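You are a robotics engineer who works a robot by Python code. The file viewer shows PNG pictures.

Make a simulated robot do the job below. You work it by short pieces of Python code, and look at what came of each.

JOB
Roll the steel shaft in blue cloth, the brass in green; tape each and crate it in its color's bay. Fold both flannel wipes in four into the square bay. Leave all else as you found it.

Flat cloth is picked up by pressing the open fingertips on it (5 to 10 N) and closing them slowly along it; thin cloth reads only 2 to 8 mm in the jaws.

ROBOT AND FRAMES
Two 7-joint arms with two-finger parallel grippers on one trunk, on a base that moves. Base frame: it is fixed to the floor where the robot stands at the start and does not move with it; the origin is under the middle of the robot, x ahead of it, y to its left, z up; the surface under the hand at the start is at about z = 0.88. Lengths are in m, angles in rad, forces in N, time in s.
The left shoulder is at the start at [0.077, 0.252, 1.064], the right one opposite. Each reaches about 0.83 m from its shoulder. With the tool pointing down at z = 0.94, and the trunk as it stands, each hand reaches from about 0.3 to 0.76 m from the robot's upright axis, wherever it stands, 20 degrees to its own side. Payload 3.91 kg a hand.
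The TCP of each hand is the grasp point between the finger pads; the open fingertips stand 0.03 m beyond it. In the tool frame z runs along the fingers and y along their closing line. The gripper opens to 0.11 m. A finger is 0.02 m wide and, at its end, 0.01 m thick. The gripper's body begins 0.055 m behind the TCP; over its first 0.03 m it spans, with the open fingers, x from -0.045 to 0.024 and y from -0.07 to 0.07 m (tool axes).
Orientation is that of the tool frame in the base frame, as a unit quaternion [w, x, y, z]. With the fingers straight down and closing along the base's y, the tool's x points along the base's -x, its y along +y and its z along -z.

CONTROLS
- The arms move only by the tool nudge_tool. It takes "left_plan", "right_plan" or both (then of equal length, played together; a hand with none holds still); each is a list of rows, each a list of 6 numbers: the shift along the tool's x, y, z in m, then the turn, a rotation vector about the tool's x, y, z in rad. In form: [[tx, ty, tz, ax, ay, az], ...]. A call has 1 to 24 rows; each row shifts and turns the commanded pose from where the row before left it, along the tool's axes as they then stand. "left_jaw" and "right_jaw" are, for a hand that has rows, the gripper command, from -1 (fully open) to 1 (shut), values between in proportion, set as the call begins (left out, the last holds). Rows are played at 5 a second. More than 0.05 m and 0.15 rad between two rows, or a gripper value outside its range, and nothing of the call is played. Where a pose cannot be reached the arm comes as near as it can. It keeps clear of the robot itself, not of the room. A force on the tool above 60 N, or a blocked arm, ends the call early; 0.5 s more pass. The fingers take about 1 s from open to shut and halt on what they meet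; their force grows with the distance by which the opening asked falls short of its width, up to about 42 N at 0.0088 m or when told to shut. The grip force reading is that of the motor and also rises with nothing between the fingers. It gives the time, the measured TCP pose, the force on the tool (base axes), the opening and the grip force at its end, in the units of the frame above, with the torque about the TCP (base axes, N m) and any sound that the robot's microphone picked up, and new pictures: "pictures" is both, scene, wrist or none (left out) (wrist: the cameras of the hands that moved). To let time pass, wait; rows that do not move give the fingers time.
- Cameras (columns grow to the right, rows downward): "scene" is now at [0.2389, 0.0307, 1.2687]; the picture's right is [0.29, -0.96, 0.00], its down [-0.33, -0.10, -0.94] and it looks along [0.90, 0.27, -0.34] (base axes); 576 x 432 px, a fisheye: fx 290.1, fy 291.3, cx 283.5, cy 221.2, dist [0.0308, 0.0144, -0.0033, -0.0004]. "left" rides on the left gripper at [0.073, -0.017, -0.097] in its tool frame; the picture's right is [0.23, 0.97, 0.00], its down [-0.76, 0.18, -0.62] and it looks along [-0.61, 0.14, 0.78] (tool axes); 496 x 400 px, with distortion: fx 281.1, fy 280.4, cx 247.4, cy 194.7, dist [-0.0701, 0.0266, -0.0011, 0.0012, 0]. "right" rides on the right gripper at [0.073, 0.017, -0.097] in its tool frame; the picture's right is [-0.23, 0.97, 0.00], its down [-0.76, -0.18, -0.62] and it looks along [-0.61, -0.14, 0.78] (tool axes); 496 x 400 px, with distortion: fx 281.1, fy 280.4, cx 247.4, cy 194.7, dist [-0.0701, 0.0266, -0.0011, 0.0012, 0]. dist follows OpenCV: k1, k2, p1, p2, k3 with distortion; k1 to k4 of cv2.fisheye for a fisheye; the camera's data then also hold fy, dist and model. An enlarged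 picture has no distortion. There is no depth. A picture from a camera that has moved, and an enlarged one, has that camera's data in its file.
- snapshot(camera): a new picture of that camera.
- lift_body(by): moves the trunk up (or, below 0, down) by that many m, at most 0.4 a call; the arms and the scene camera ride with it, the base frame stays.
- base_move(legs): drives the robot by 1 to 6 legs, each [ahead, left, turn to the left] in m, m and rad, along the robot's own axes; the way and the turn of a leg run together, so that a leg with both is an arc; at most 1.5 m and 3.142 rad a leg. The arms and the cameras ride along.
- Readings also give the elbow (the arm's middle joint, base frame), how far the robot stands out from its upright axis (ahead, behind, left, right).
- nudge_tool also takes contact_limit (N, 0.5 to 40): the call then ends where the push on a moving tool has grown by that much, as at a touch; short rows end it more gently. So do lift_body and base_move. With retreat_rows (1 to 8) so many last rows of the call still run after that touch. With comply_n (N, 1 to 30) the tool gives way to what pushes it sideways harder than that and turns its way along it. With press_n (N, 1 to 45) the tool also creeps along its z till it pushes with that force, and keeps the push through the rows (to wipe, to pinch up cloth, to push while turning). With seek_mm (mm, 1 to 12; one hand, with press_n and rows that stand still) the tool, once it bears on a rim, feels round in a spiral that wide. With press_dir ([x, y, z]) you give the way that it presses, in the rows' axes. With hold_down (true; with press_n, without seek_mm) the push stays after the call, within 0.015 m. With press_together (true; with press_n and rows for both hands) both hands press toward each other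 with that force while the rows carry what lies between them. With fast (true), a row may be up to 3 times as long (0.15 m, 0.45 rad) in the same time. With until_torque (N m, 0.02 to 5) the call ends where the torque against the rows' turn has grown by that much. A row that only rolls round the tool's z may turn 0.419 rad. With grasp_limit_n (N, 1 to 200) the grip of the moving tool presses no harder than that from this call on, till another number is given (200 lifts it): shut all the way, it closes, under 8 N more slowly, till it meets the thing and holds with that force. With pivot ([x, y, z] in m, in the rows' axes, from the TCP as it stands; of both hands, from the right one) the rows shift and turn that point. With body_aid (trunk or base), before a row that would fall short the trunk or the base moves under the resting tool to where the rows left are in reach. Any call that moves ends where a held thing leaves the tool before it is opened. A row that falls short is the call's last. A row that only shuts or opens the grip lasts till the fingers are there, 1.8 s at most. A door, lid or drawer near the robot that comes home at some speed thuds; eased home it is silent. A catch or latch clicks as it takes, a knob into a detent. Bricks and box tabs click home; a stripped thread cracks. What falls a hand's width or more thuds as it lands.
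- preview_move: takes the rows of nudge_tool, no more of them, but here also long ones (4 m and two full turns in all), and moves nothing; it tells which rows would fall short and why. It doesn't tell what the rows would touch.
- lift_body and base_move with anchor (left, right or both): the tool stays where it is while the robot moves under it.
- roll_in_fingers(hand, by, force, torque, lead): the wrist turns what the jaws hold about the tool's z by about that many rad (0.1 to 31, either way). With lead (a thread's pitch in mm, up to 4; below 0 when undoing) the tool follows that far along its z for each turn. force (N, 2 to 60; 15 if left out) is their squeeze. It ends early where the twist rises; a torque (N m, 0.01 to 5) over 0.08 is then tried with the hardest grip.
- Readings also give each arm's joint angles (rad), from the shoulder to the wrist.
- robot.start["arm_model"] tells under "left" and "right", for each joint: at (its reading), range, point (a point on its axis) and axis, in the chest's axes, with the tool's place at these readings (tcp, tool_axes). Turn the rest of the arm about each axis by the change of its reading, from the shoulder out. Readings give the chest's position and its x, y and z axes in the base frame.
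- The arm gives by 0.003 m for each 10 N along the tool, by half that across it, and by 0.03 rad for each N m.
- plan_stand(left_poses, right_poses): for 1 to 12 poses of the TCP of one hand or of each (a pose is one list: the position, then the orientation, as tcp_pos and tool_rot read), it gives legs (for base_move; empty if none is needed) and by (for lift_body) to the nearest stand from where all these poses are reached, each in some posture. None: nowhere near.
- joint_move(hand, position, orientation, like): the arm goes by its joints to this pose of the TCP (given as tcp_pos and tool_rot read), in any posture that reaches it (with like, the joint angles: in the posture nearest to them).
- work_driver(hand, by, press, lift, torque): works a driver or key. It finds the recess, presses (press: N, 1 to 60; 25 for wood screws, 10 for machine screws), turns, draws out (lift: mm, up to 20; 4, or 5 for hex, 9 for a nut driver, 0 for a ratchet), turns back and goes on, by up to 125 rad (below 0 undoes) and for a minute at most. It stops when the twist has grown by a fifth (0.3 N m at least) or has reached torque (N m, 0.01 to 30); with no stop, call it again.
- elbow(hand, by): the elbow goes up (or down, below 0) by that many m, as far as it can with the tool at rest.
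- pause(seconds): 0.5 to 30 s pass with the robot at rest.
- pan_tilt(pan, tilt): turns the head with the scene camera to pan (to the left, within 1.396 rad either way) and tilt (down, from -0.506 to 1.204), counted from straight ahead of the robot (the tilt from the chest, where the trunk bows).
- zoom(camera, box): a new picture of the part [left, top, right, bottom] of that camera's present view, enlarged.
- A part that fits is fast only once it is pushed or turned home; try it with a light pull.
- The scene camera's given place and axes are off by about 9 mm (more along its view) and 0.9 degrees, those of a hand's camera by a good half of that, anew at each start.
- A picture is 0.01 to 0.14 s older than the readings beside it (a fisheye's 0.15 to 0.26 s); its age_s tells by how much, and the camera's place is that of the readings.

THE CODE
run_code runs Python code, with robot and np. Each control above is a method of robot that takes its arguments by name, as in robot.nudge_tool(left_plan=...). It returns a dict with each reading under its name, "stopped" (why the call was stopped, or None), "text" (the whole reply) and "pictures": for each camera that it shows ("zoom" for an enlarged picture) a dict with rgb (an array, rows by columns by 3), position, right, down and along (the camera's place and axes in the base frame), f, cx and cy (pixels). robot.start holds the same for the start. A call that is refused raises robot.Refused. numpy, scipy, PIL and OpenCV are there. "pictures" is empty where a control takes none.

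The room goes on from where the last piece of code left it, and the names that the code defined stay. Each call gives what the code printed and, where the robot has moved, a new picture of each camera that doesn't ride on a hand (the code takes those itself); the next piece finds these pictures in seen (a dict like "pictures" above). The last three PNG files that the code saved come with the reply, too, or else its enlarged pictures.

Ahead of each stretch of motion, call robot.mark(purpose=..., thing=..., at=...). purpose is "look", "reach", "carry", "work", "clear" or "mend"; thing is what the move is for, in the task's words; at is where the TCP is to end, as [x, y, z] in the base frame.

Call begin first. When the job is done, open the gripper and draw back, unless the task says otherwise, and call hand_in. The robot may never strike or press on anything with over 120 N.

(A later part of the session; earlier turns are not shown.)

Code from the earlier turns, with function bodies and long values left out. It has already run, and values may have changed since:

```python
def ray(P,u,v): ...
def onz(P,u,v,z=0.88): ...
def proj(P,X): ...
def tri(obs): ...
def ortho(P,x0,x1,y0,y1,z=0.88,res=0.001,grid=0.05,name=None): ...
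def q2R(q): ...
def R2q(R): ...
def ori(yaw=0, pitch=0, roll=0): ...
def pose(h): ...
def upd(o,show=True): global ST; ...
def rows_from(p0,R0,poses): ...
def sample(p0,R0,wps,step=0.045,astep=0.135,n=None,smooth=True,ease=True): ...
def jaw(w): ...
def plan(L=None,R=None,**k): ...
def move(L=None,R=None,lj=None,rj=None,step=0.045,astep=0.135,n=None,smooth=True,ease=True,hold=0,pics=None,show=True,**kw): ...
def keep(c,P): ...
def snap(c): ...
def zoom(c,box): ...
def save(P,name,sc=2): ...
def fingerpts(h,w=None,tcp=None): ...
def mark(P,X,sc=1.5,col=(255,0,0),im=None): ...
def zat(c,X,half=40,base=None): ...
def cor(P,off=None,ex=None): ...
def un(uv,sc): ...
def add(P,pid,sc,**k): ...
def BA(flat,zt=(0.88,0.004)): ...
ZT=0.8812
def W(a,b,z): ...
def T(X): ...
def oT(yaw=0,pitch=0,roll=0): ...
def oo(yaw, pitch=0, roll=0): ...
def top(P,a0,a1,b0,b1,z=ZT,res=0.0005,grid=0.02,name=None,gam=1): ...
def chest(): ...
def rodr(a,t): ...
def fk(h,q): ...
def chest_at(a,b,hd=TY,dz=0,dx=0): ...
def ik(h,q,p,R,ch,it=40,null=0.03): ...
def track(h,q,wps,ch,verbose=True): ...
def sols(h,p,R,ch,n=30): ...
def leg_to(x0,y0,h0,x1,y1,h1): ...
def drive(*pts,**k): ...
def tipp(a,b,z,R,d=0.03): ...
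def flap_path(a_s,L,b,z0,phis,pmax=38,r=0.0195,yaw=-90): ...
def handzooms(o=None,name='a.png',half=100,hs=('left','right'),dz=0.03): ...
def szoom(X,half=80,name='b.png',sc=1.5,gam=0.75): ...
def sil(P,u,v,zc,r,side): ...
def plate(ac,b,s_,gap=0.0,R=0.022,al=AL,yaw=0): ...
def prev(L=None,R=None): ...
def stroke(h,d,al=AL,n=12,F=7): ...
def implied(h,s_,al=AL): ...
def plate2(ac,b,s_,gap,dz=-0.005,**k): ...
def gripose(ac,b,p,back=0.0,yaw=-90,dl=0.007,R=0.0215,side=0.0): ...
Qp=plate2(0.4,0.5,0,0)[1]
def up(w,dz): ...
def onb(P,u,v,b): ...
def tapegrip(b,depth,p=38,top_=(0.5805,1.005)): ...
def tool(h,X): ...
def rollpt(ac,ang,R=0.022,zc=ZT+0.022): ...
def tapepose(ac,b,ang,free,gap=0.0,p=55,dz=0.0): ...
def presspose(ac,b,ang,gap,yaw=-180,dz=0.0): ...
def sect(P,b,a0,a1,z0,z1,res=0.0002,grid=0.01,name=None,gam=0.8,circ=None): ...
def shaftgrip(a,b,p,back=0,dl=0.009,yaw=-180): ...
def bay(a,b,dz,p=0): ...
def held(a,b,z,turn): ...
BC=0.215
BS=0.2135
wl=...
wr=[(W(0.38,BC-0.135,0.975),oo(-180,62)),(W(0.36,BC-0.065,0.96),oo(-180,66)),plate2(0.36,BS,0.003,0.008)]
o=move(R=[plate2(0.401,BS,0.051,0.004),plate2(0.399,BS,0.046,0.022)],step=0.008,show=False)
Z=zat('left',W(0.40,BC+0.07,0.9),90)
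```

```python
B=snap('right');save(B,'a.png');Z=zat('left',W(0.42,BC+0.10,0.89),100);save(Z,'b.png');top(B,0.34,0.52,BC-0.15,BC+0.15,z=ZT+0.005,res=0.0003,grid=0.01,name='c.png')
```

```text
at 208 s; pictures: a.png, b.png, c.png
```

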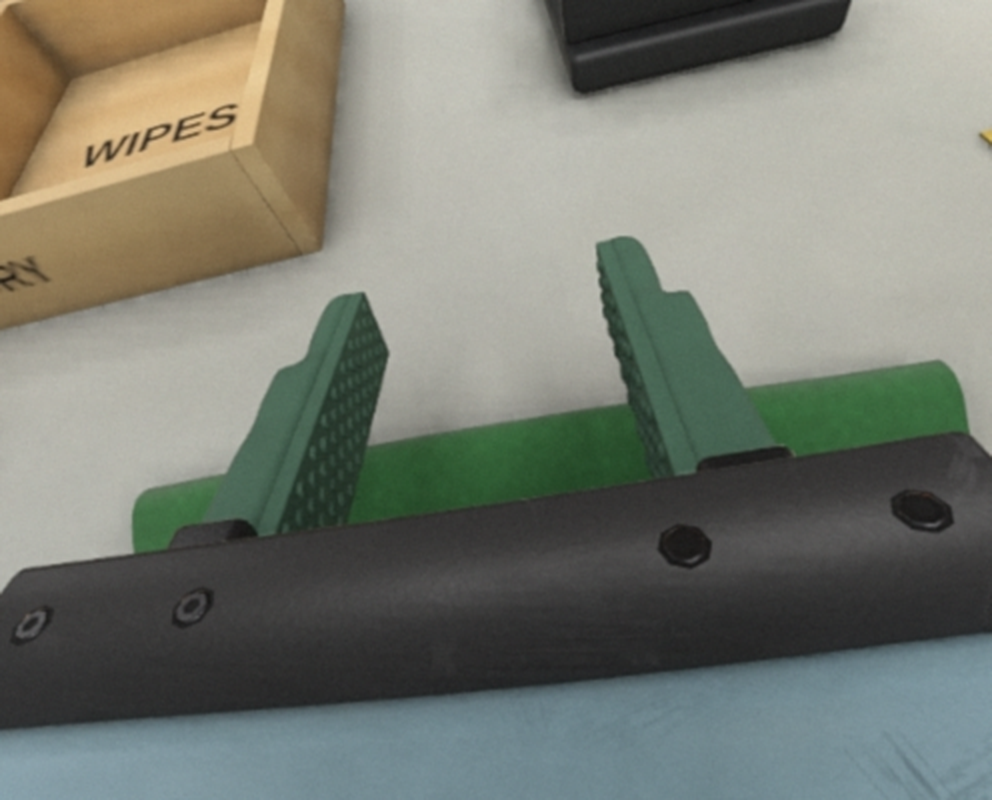

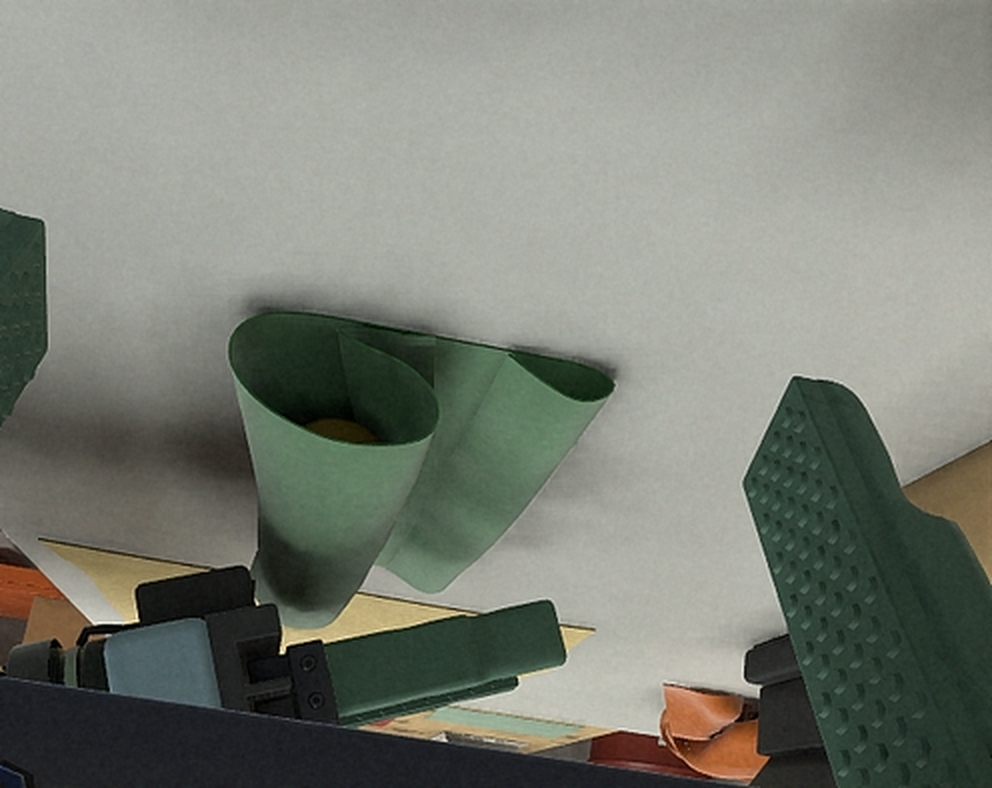

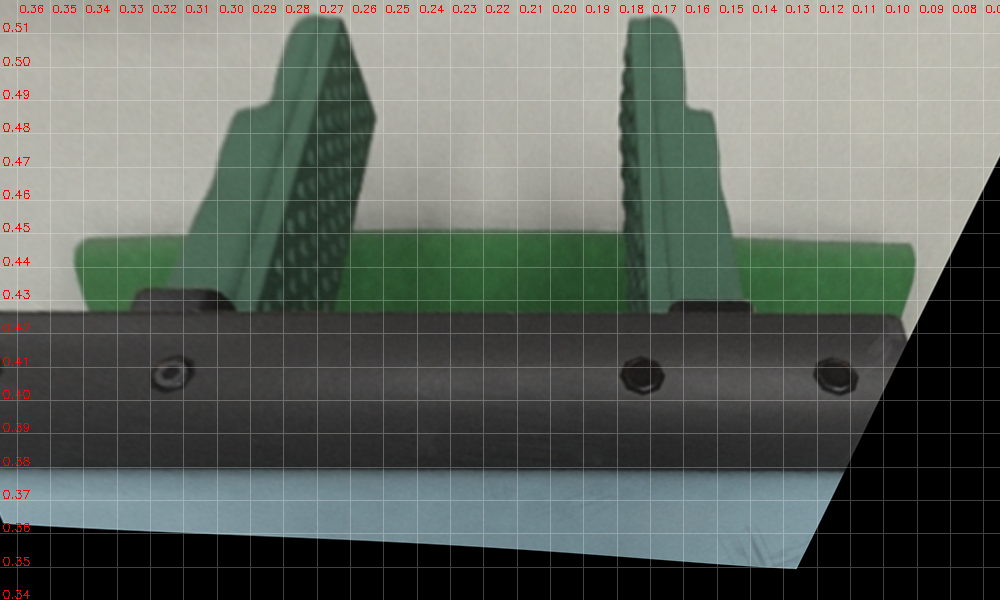

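```python
def corner(a,b,z,p):
    Q=oo(-180,p);return (W(a,b,z)-Q.apply([-0.009,0,0.03]),Q)
wr=[corner(0.458,BS,0.93,50),corner(0.436,BS,0.915,25),corner(0.430,BS,0.897,15)]
if prev(R=wr+[corner(0.48,BS,0.884,15)]):
    robot.mark(purpose='mend',thing='green cloth',at=list(corner(0.48,BS,0.884,15)[0]))
    o=move(R=wr,rj=-1,step=0.03,pics='wrist')
    top(o['pictures']['right'],0.36,0.50,BC-0.15,BC+0.15,z=ZT+0.005,res=0.0003,grid=0.01,name='c.png')
    Z=zat('left',W(0.42,BC+0.08,0.89),90);sect(Z,BC+0.06,0.35,0.51,0.85,0.95,res=0.0002,name='b.png')
```

```text
every row is in reach
t 209.7 stop: None
  left [0.3553 0.4863 0.9588] z [ 0.06 -0.57 -0.82] y [1.   0.09 0.01] F [-0.4, -0.1, 0.3] w 0.1002 g 0.1
  right [0.4073 0.2539 0.9278] z [ 0.26  0.02 -0.97] y [ 0.1  -0.99  0.01] F [-0.3, 0.0, 0.3] w 0.1098 g 0.0
  > right joints allow a turn about the tool's z of: [1.571, -4.363]
at 210 s; pictures: scene, c.png, b.png
```

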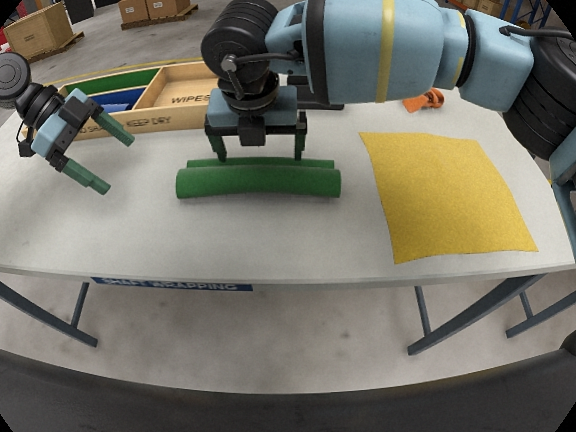

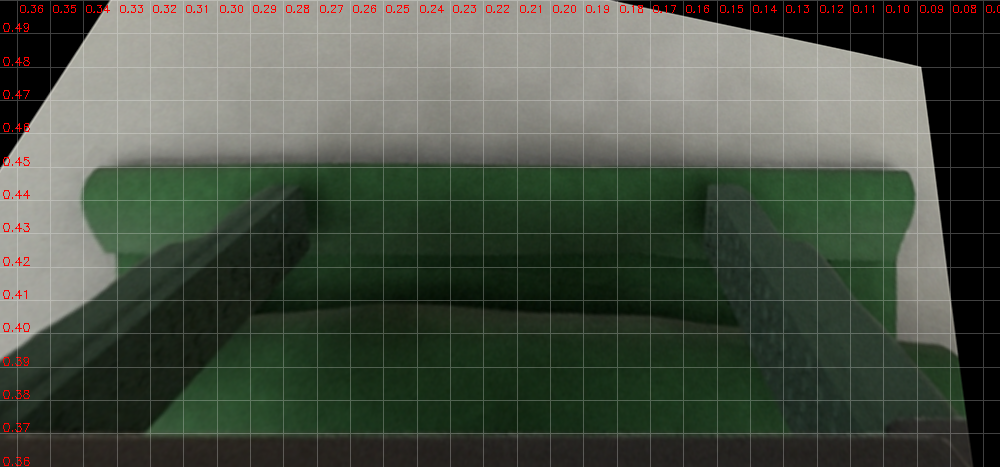

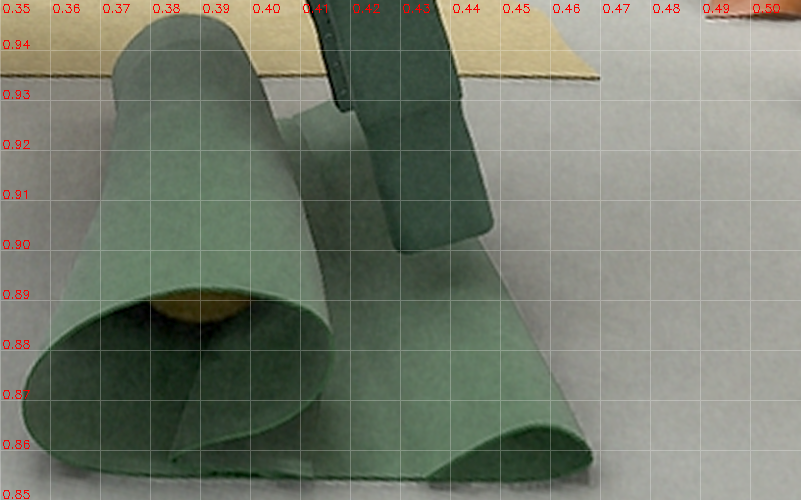

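```python
o=move(R=[corner(0.4275,BS,0.886,15)],n=2,ease=False,show=False)
o=move(R=[corner(0.4275,BS,0.8835,15)],n=1,hold=3,press_n=2.5);print(T(pose('right')[0]+pose('right')[1].apply([-0.009,0,0.03])))
zt_=T(pose('right')[0]+pose('right')[1].apply([-0.009,0,0.03]))[2]
o=move(R=[corner(0.478,BS,zt_,15)],n=10,press_n=2.5,pics='wrist');print(T(pose('right')[0]+pose('right')[1].apply([-0.009,0,0.03])))
top(o['pictures']['right'],0.38,0.53,BC-0.15,BC+0.15,z=ZT+0.003,res=0.0003,grid=0.01,name='c.png')
Z=zat('left',W(0.44,BC+0.08,0.89),100);sect(Z,BC+0.06,0.35,0.53,0.85,0.95,res=0.0002,name='b.png')
```

```text
t 211.6 stop: None
  left [0.3551 0.4862 0.9586] z [ 0.06 -0.57 -0.82] y [1.   0.09 0.01] F [-0.3, 0.1, 0.3] w 0.1002 g 0.1
  right [0.4066 0.2536 0.9134] z [ 0.26  0.03 -0.97] y [ 0.1 -1.  -0. ] F [-0.2, -0.5, 2.5] w 0.1098 g 0.1
  > right joints allow a turn about the tool's z of: [1.571, -4.363]
[0.4282 0.2135 0.8821]
t 213.9 stop: None
  left [0.3553 0.4865 0.9584] z [ 0.06 -0.57 -0.82] y [1.  0.1 0. ] F [-0.3, 0.1, 0.1] w 0.1002 g 0.0
  right [0.4562 0.2577 0.913 ] z [ 0.26  0.02 -0.97] y [ 0.1 -1.   0. ] F [-0.3, 0.3, 0.1] w 0.1098 g 0.2
  > right joints allow a turn about the tool's z of: [1.745, -4.189]
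[0.4778 0.2127 0.8817]
at 214 s; pictures: scene, c.png, b.png
```

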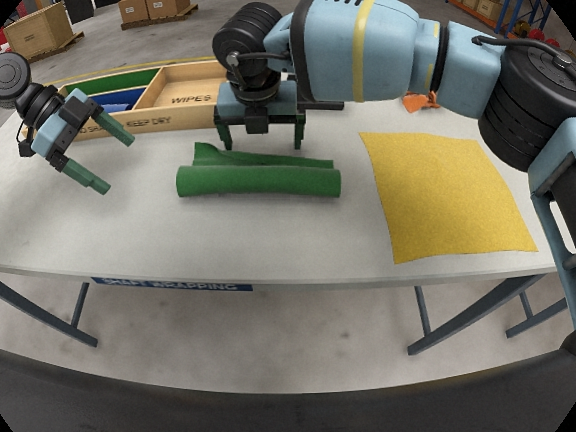

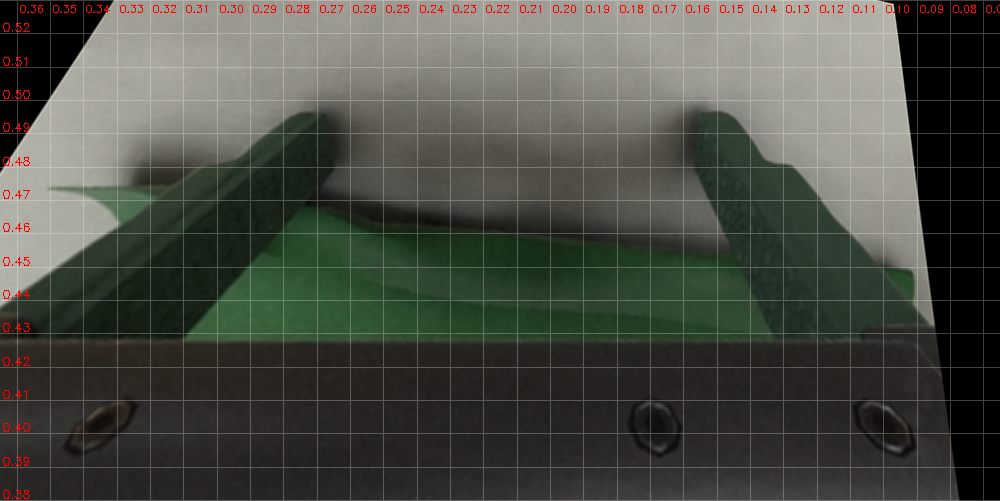

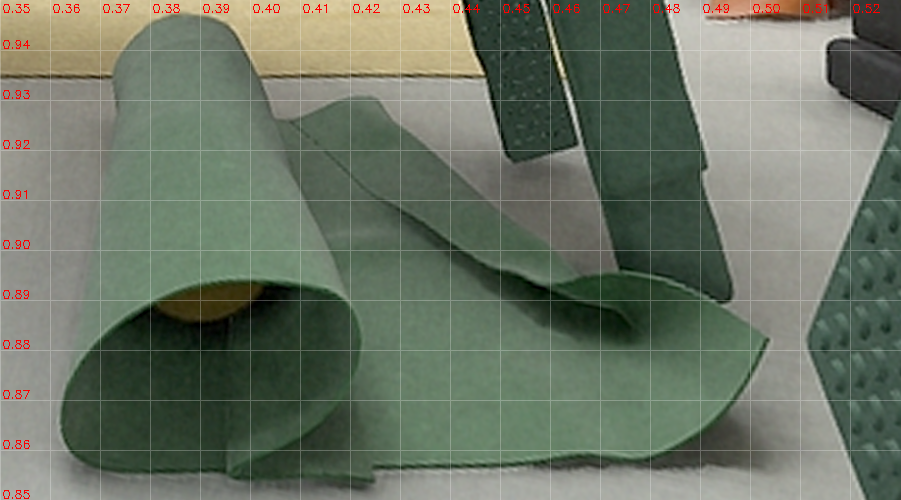

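```python
b=0.155
wr=[corner(0.476,0.205,0.90,15),corner(0.445,0.165,0.905,15),corner(0.4355,b,0.894,15)]
robot.mark(purpose='mend',thing='green cloth',at=list(corner(0.48,b,0.883,15)[0]))
o=move(R=wr,rj=jaw(0.004),step=0.02,pics='wrist',show=False)
top(o['pictures']['right'],0.38,0.53,BC-0.15,BC+0.15,z=ZT+0.004,res=0.0003,grid=0.01,name='c.png')
Z=zat('left',W(0.44,BC,0.89),70);sect(Z,b,0.37,0.53,0.85,0.95,res=0.0002,name='b.png')
```

```text
at 216 s; pictures: scene, c.png, b.png
```

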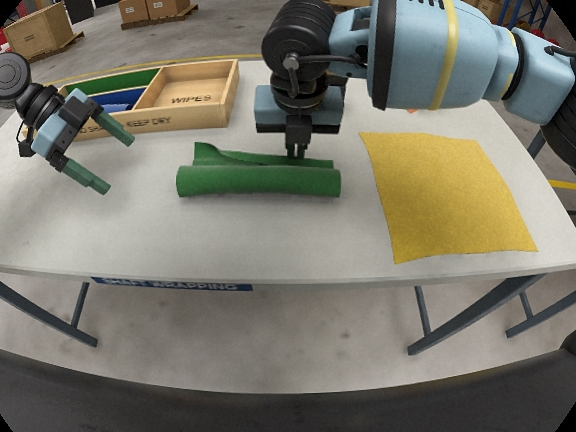

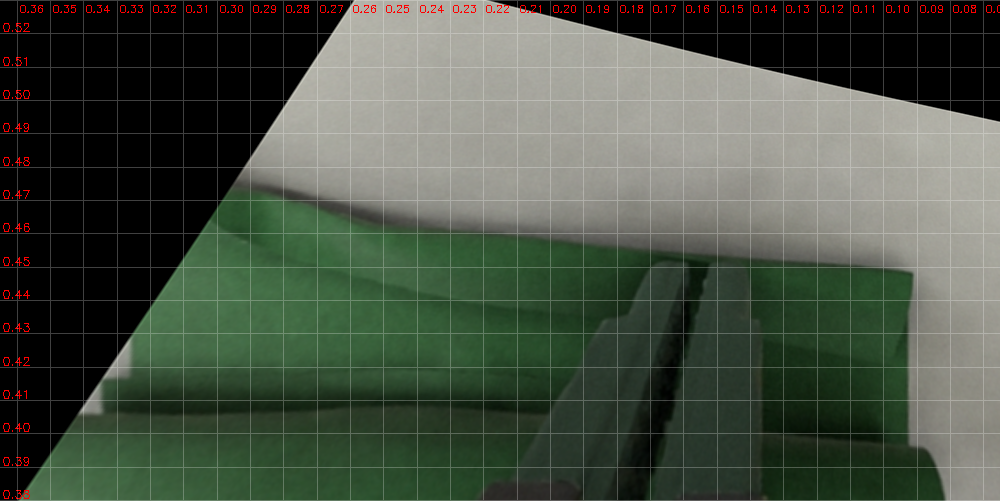

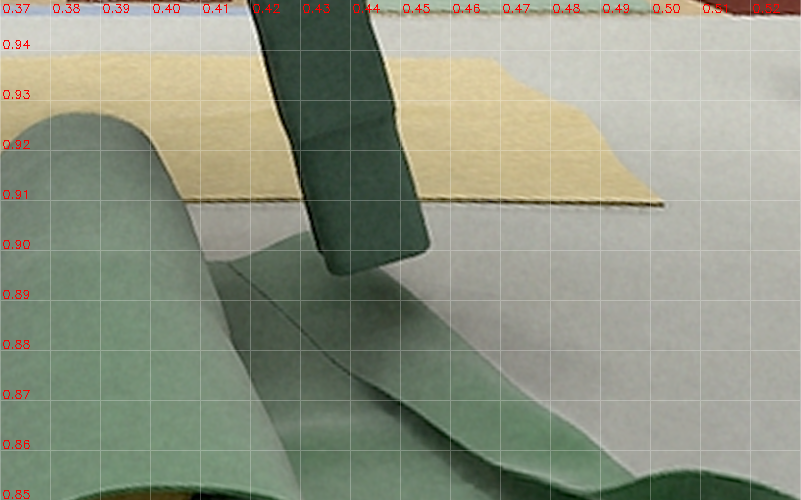

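```python
o=move(R=[corner(0.4345,b,0.8835,15)],n=2,ease=False,hold=3,press_n=3.5);zt_=T(pose('right')[0]+pose('right')[1].apply([-0.009,0,0.03]))[2];print(zt_)
o=move(R=[corner(0.48,b,zt_,15)],n=11,press_n=3.5,pics='wrist');print(T(pose('right')[0]+pose('right')[1].apply([-0.009,0,0.03])))
top(o['pictures']['right'],0.38,0.53,BC-0.15,BC+0.15,z=ZT+0.003,res=0.0003,grid=0.01,name='c.png')
Z=zat('left',W(0.44,BC+0.04,0.89),90);save(Z,'b.png')
```

```text
t 216.8 stop: None
  left [0.3551 0.4864 0.9584] z [ 0.06 -0.57 -0.82] y [1.   0.09 0.01] F [-0.2, 0.0, 0.2] w 0.1002 g 0.0
  right [0.4197 0.1971 0.9131] z [ 0.25  0.02 -0.97] y [ 0.09 -1.    0.  ] F [0.2, 0.3, 4.5] w 0.0034 g 0.0
  > right joints allow a turn about the tool's z of: [1.745, -4.189]
0.8818024898244435
t 219.6 stop: None
  left [0.3553 0.4864 0.9585] z [ 0.06 -0.57 -0.82] y [1.  0.1 0. ] F [-0.1, -0.1, 0.1] w 0.1002 g 0.0
  right [0.4644 0.2001 0.9113] z [ 0.26  0.02 -0.97] y [ 0.09 -1.    0.  ] F [-0.3, -0.3, 0.5] w 0.0035 g 0.1
  > right joints allow a turn about the tool's z of: [1.745, -4.189]
[0.4805 0.1546 0.88  ]
at 220 s; pictures: scene, c.png, b.png
```

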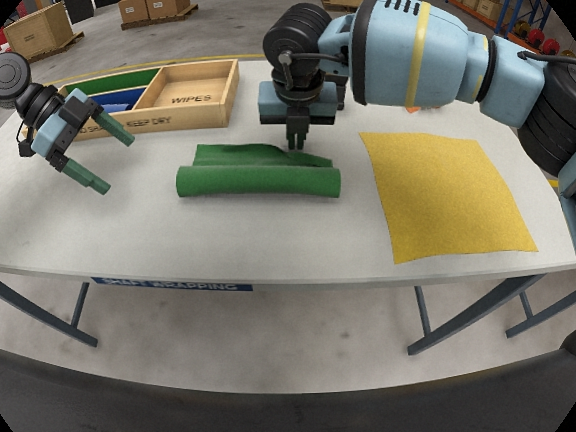

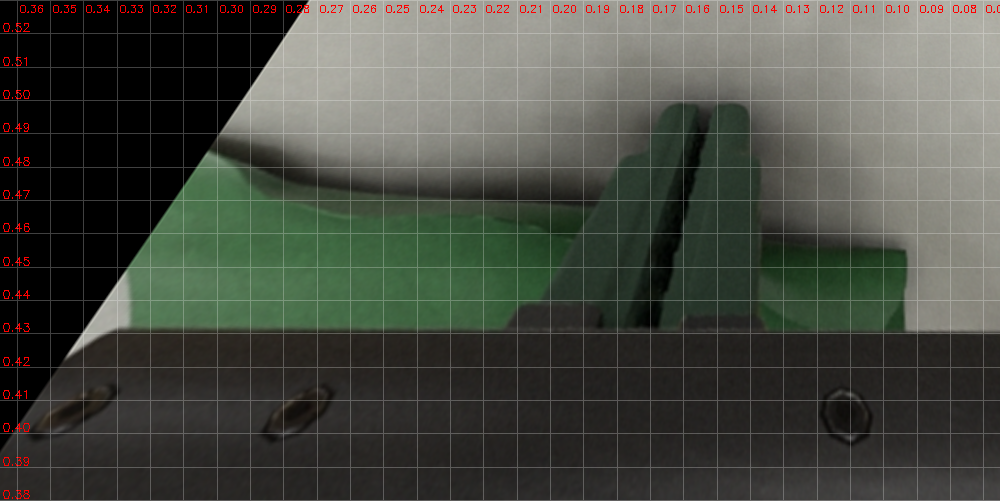

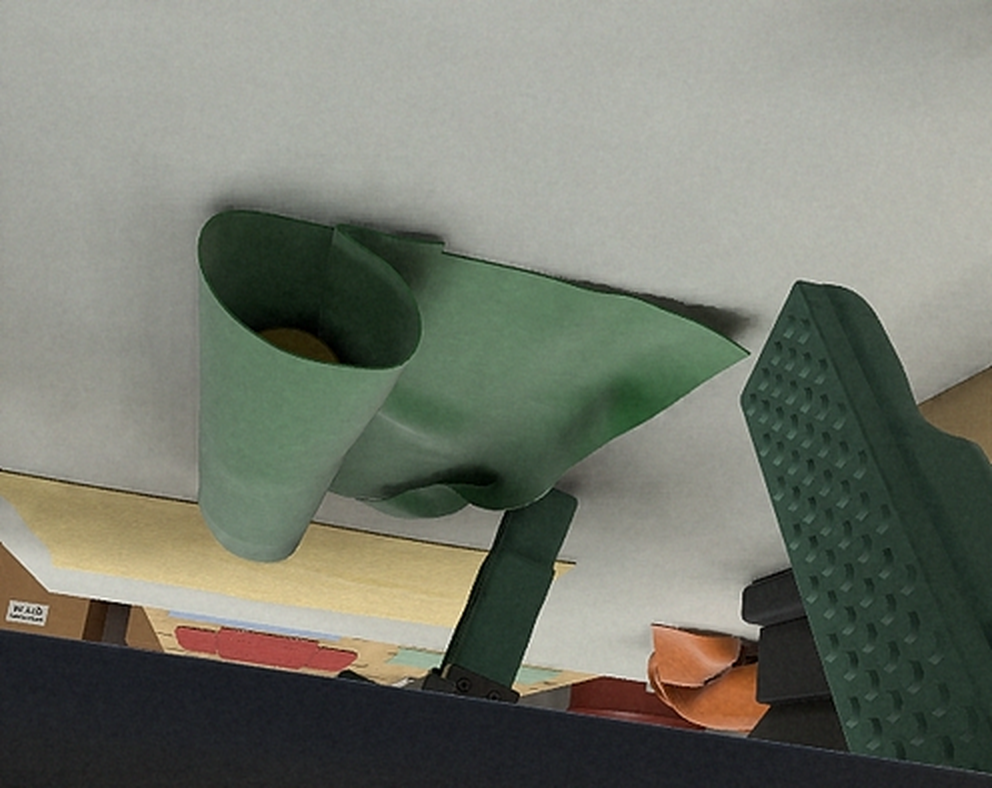

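```python
b=0.112
wr=[corner(0.478,0.15,0.905,15),corner(0.445,0.118,0.908,15),corner(0.436,b,0.897,15)]
robot.mark(purpose='mend',thing='green cloth',at=list(corner(0.48,b,0.883,15)[0]))
o=move(R=wr,step=0.02,pics='wrist',show=False)
top(o['pictures']['right'],0.38,0.53,0.04,0.26,z=ZT+0.004,res=0.0003,grid=0.01,name='c.png')
Z=zat('left',W(0.44,0.13,0.89),50);sect(Z,b,0.37,0.53,0.85,0.95,res=0.0002,name='b.png')
```

```text
at 221 s; pictures: scene, c.png, b.png
```

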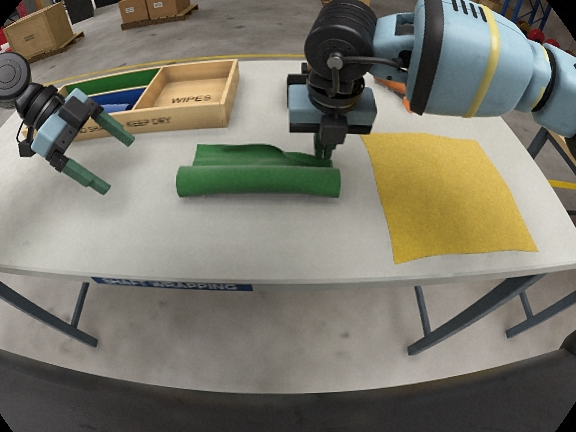

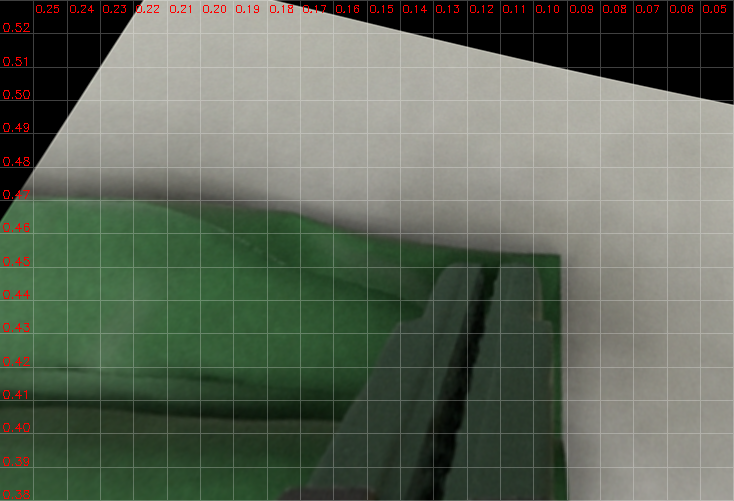

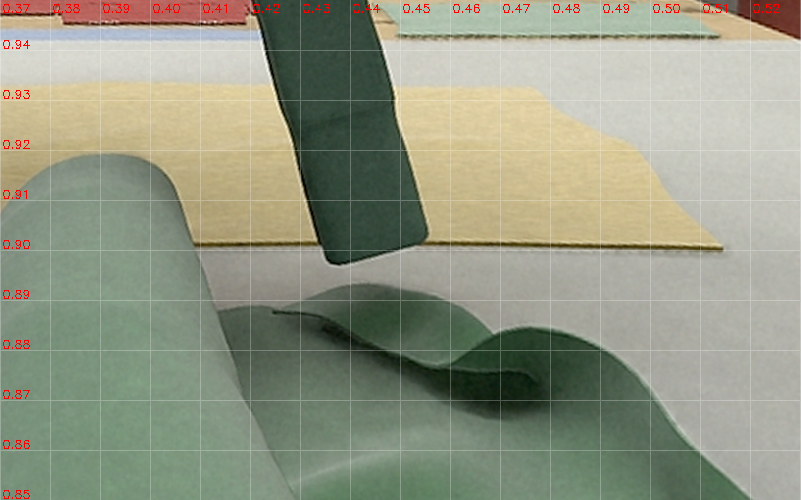

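```python
o=move(R=[corner(0.4325,b,0.883,15)],n=2,ease=False,hold=3,press_n=3.5,show=False);zt_=T(pose('right')[0]+pose('right')[1].apply([-0.009,0,0.03]))[2];print(zt_,o['right_wrist_force'])
o=move(R=[corner(0.485,b,zt_,15)],n=12,press_n=3.5,pics='wrist');print(T(pose('right')[0]+pose('right')[1].apply([-0.009,0,0.03])))
top(o['pictures']['right'],0.38,0.53,0.04,0.30,z=ZT+0.003,res=0.0003,grid=0.01,name='c.png')
Z=zat('left',W(0.44,BC+0.04,0.89),90);save(Z,'b.png')
```

```text
0.882088712314793 [0.8, -0.1, 5.4]
t 225.3 stop: None
  left [0.3552 0.4864 0.9584] z [ 0.06 -0.57 -0.82] y [1.  0.1 0. ] F [-0.2, 0.0, 0.3] w 0.1002 g 0.0
  right [0.4722 0.1579 0.9132] z [ 0.26  0.02 -0.97] y [ 0.09 -1.    0.  ] F [-0.3, 0.2, -0.3] w 0.0035 g 0.1
  > right joints allow a turn about the tool's z of: [1.92, -4.014]
[0.4842 0.1118 0.8819]
at 226 s; pictures: scene, c.png, b.png
```

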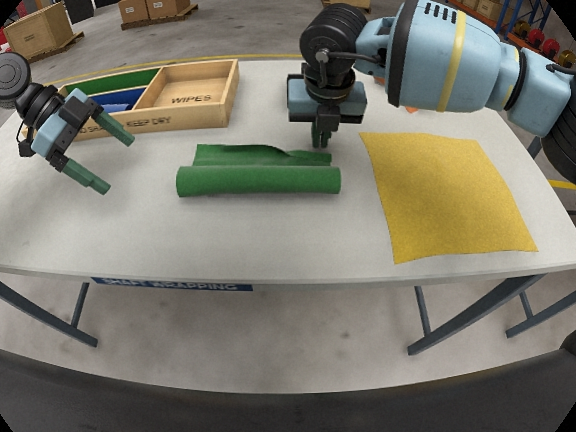

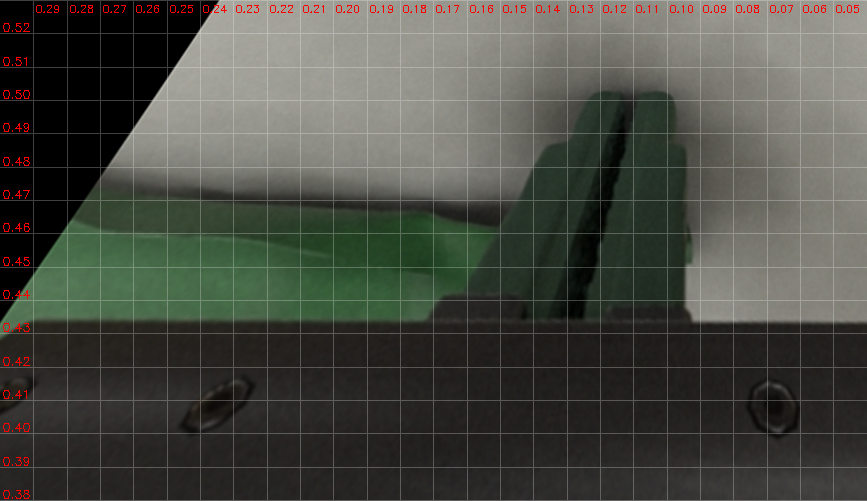

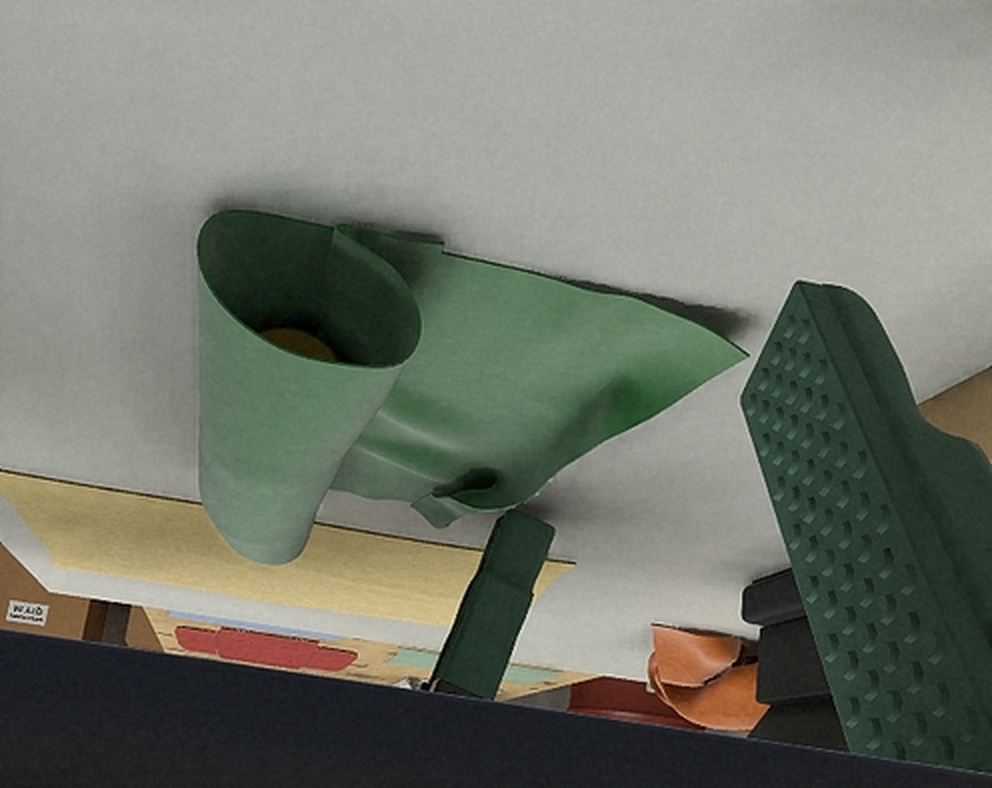

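```python
b=0.145
wr=[tipp(0.485,0.125,0.908,oo(-180,10)),tipp(0.45,0.14,0.912,oo(-180,3)),tipp(0.432,b,0.897,oo(-180,0))]
robot.mark(purpose='mend',thing='green cloth',at=list(tipp(0.485,b,0.883,oo(-180))[0]))
o=move(R=wr,rj=jaw(0.055),step=0.02,pics='wrist',show=False)
top(o['pictures']['right'],0.38,0.53,0.04,0.30,z=ZT+0.005,res=0.0003,grid=0.01,name='c.png')
Z=zat('left',W(0.44,0.15,0.89),50);sect(Z,b,0.37,0.53,0.85,0.95,res=0.0002,name='b.png');Z=szoom(W(0.45,0.15,0.89),40,name='a.png')
```

```text
at 227 s; pictures: scene, c.png, b.png, a.png
```

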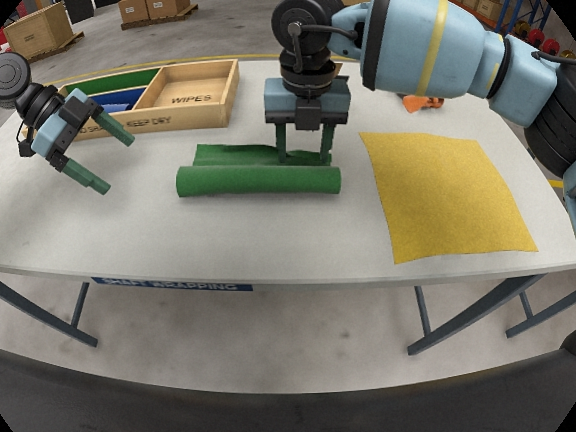

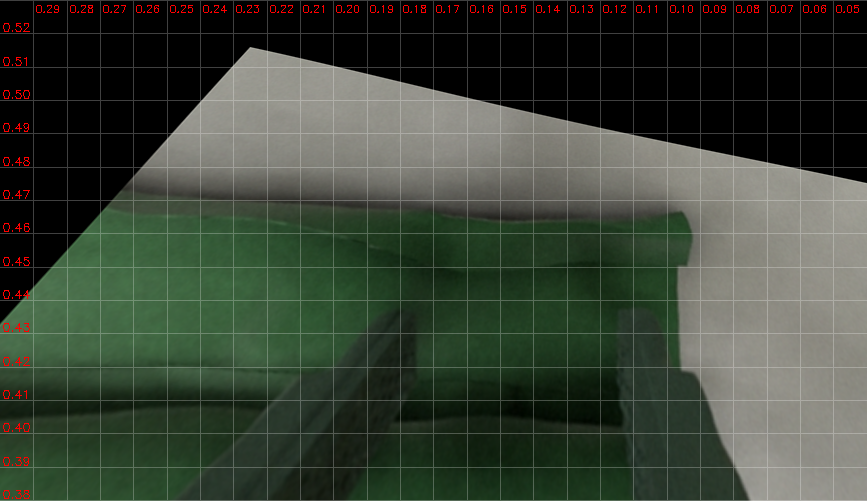

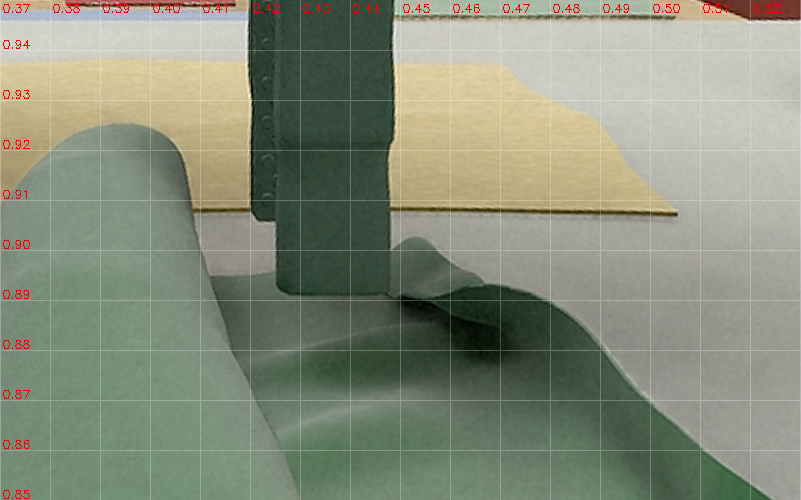

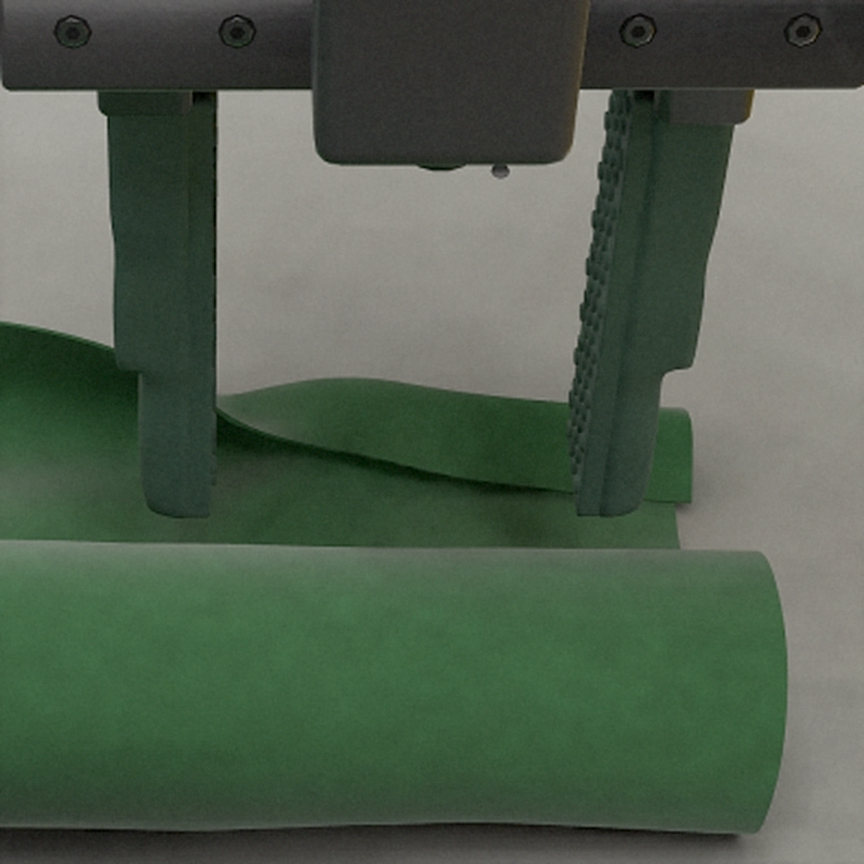

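```python
o=move(R=[tipp(0.434,b+0.002,0.8835,oo(-180)),tipp(0.44,b+0.002,0.8825,oo(-180)),tipp(0.495,b+0.002,0.8828,oo(-180))],step=0.007,smooth=False,contact_limit=5,pics='wrist')
print(T(pose('right')[0]+pose('right')[1].apply([0,0,0.03])))
Z=zat('left',W(0.44,BC+0.04,0.89),90);save(Z,'b.png');Z=szoom(W(0.45,0.2,0.89),70,name='a.png')
```

```text
t 230.8 stop: None
  left [0.3552 0.4864 0.9585] z [ 0.06 -0.57 -0.82] y [1.   0.09 0.01] F [-0.2, -0.1, 0.1] w 0.1002 g 0.0
  right [0.4788 0.1933 0.9123] z [-0.  0. -1.] y [ 0.09 -1.   -0.  ] F [-0.2, -0.2, 0.0] w 0.055 g 0.0
  > right joints allow a turn about the tool's z of: [2.094, -3.84]
[0.4951 0.1466 0.8823]
at 231 s; pictures: scene, b.png, a.png
```

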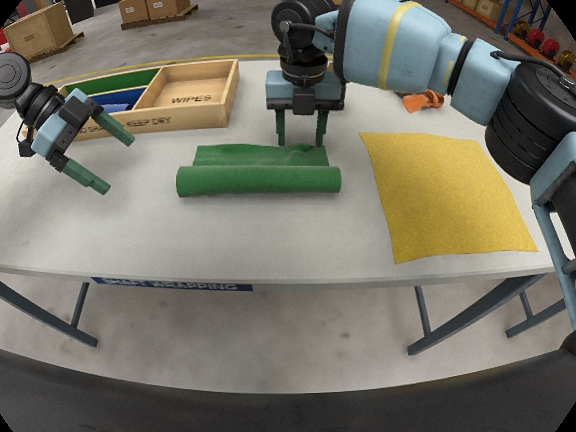

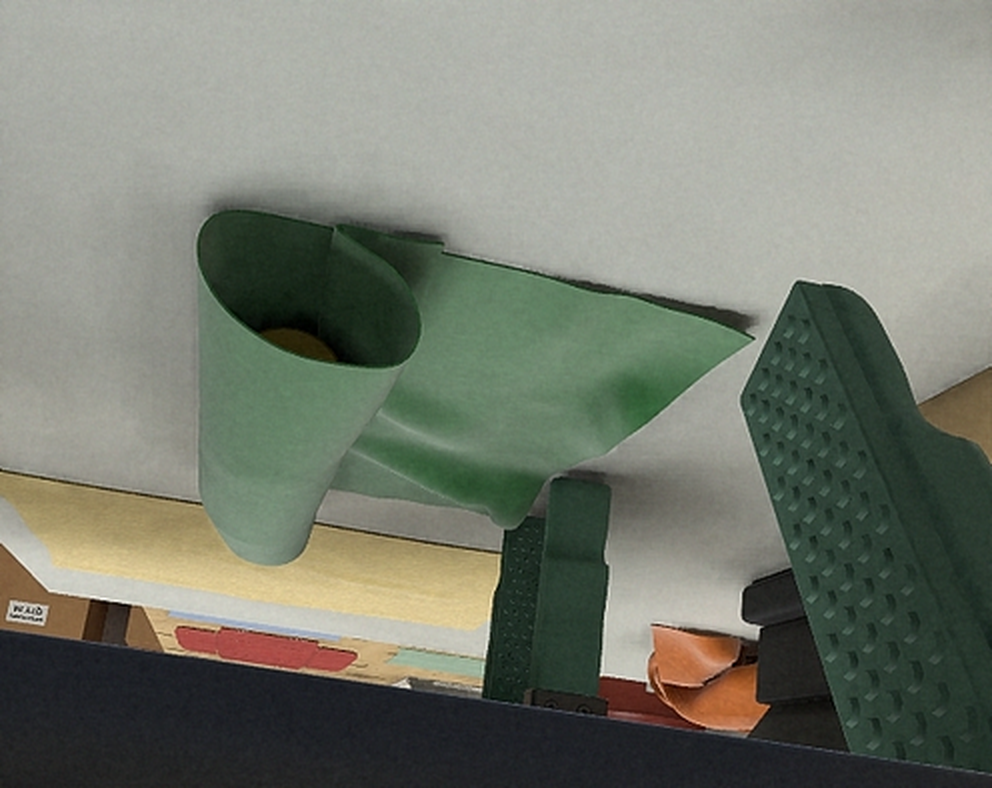

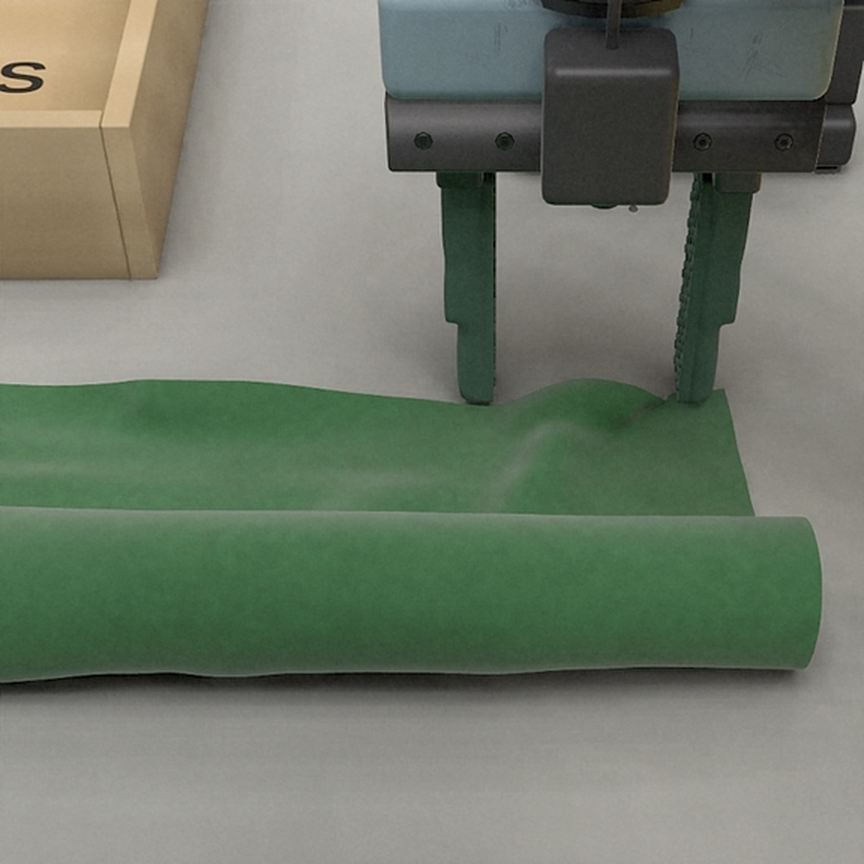

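```python
ac=0.388
wr=[tipp(0.496,0.148,0.91,oo(-180,3)),tipp(0.46,0.19,0.945,oo(-180,40)),plate2(ac,BS,0.003,0.008)]
if prev(R=wr):
    robot.mark(purpose='mend',thing='brass shaft in green cloth',at=list(plate2(ac+0.05,BS,0.053,0)[0]))
    o=move(R=wr,rj=jaw(0.056),step=0.035,show=False)
    Z=zat('left',W(0.40,BC+0.07,0.9),90);sect(Z,BC+0.04,0.33,0.51,0.83,0.97,res=0.0002,name='a.png',circ=(ac,ZT+0.0215,0.0215))
    o=move(R=[plate2(ac,BS,0.002,0.0)],n=2,ease=False,hold=2,press_n=7,press_dir=[-1,0,0]);implied('right',0.002)
    if o['right_wrist_force'][2]>4:
        o=stroke('right',0.049,n=11);implied('right',0.051)
        o=move(R=[plate2(ac+0.047,BS,0.051,0.010),plate2(ac+0.046,BS,0.027,0.012),plate2(ac+0.043,BS,0.003,0.006)],step=0.02,show=False)
    Z=zat('left',W(0.43,BC+0.07,0.9),90);sect(Z,BC+0.04,0.36,0.54,0.83,0.97,res=0.0002,name='b.png',circ=(ac+0.043,ZT+0.0215,0.0215))
```

```text
every row is in reach
t 234.3 stop: None
  left [0.3549 0.4863 0.9585] z [ 0.06 -0.57 -0.82] y [1.   0.09 0.01] F [-0.5, 0.1, 0.2] w 0.1002 g 0.1
  right [0.3505 0.2485 0.9369] z [ 0.93  0.09 -0.36] y [ 0.09 -1.   -0.01] F [1.8, -0.8, 9.1] w 0.055 g 0.0
  > right joints allow a turn about the tool's z of: [1.222, -1.396]
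implied roll centre a 0.3882 R 0.0189
t 236.9 stop: None
  left [0.3544 0.4863 0.959 ] z [ 0.06 -0.57 -0.82] y [1.   0.1  0.01] F [-0.7, 0.1, 0.3] w 0.1002 g 0.1
  right [0.4434 0.2575 0.92  ] z [ 0.92  0.09 -0.37] y [ 0.09 -1.   -0.  ] F [-0.2, -0.6, 11.1] w 0.055 g 0.0
  > right joints allow a turn about the tool's z of: [1.222, -1.396]
implied roll centre a 0.4356 R 0.0193
at 238 s; pictures: scene, a.png, b.png
```

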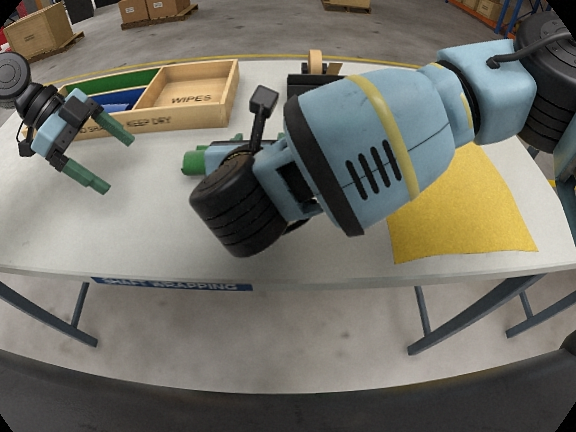

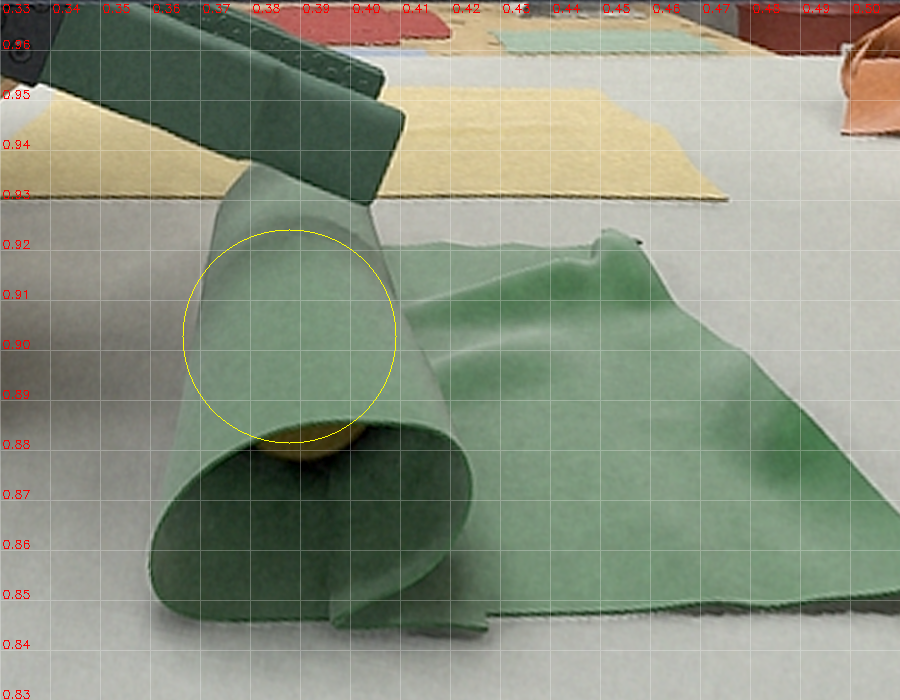

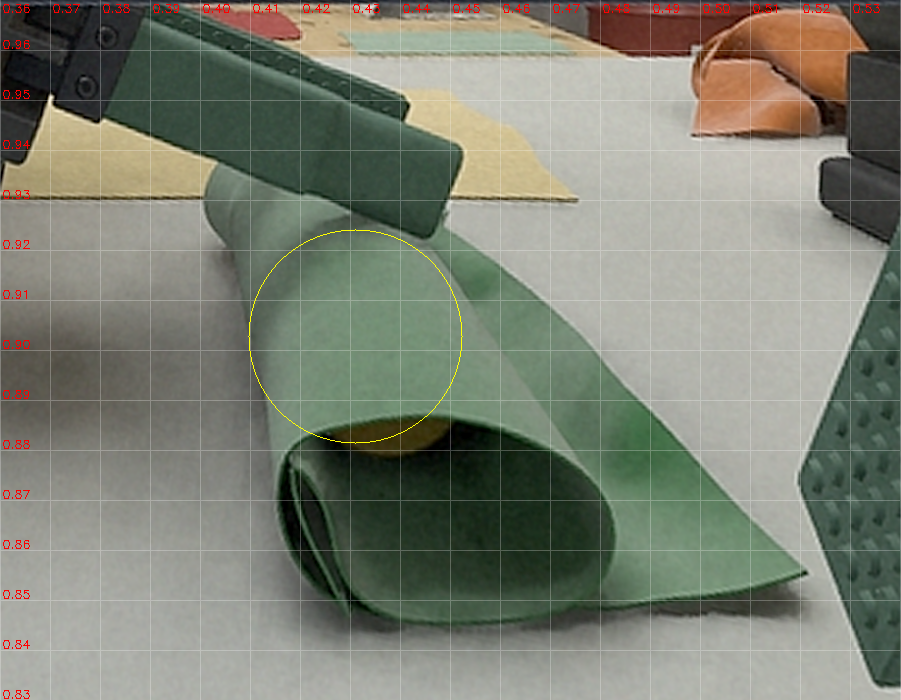

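```python
ac=0.432
robot.mark(purpose='work',thing='brass shaft in green cloth',at=list(plate2(ac+0.05,BS,0.053,0)[0]))
o=move(R=[plate2(ac,BS,0.002,0.0)],n=2,ease=False,hold=2,press_n=7,press_dir=[-1,0,0],show=False);implied('right',0.002)
if o['right_wrist_force'][2]>4:
    o=stroke('right',0.051,n=11);implied('right',0.053)
    Z=zat('left',W(0.48,BC+0.07,0.9),90);sect(Z,BC+0.04,0.41,0.57,0.84,0.97,res=0.0002,name='b.png',circ=(0.482,ZT+0.0215,0.0215))
    wr=[plate2(0.48,BS,0.05,0.016),(W(0.43,BC-0.07,0.975),Qp),(W(0.39,BC-0.165,0.98),oo(-180,60))]
    wl=[(W(0.42,BC+0.20,0.985),oo(-90,5,-25)),(W(0.44,BC+0.065,0.99),oo(-90,18,-4)),gripose(0.478,BS,22,0.04)]
    if prev(L=wl,R=wr):
        robot.mark(purpose='reach',thing='brass shaft in green cloth',at=list(gripose(0.478,BS,22)[0]))
        o=move(R=wr[:1],show=False,n=1)
        o=move(L=wl,R=wr[1:],lj=jaw(0.056),pics='wrist',step=0.04,show=False)
        Z=szoom(W(0.48,BC,0.91),80,name='a.png');top(o['pictures']['left'],0.41,0.57,BC-0.075,BC+0.145,z=ZT+0.0215,res=0.0003,grid=0.01,name='c.png')
```

```text
implied roll centre a 0.4327 R 0.0191
t 242.3 stop: None
  left [0.3547 0.4865 0.959 ] z [ 0.06 -0.57 -0.82] y [1.   0.09 0.01] F [-0.5, 0.2, 0.4] w 0.1002 g 0.0
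  right [0.4914 0.2625 0.9205] z [ 0.92  0.09 -0.37] y [ 0.09 -1.   -0.  ] F [0.7, 0.0, 11.7] w 0.055 g 0.0
  > right joints allow a turn about the tool's z of: [1.222, -1.571]
implied roll centre a 0.4817 R 0.0200
every row is in reach
at 245 s; pictures: scene, b.png, a.png, c.png
```

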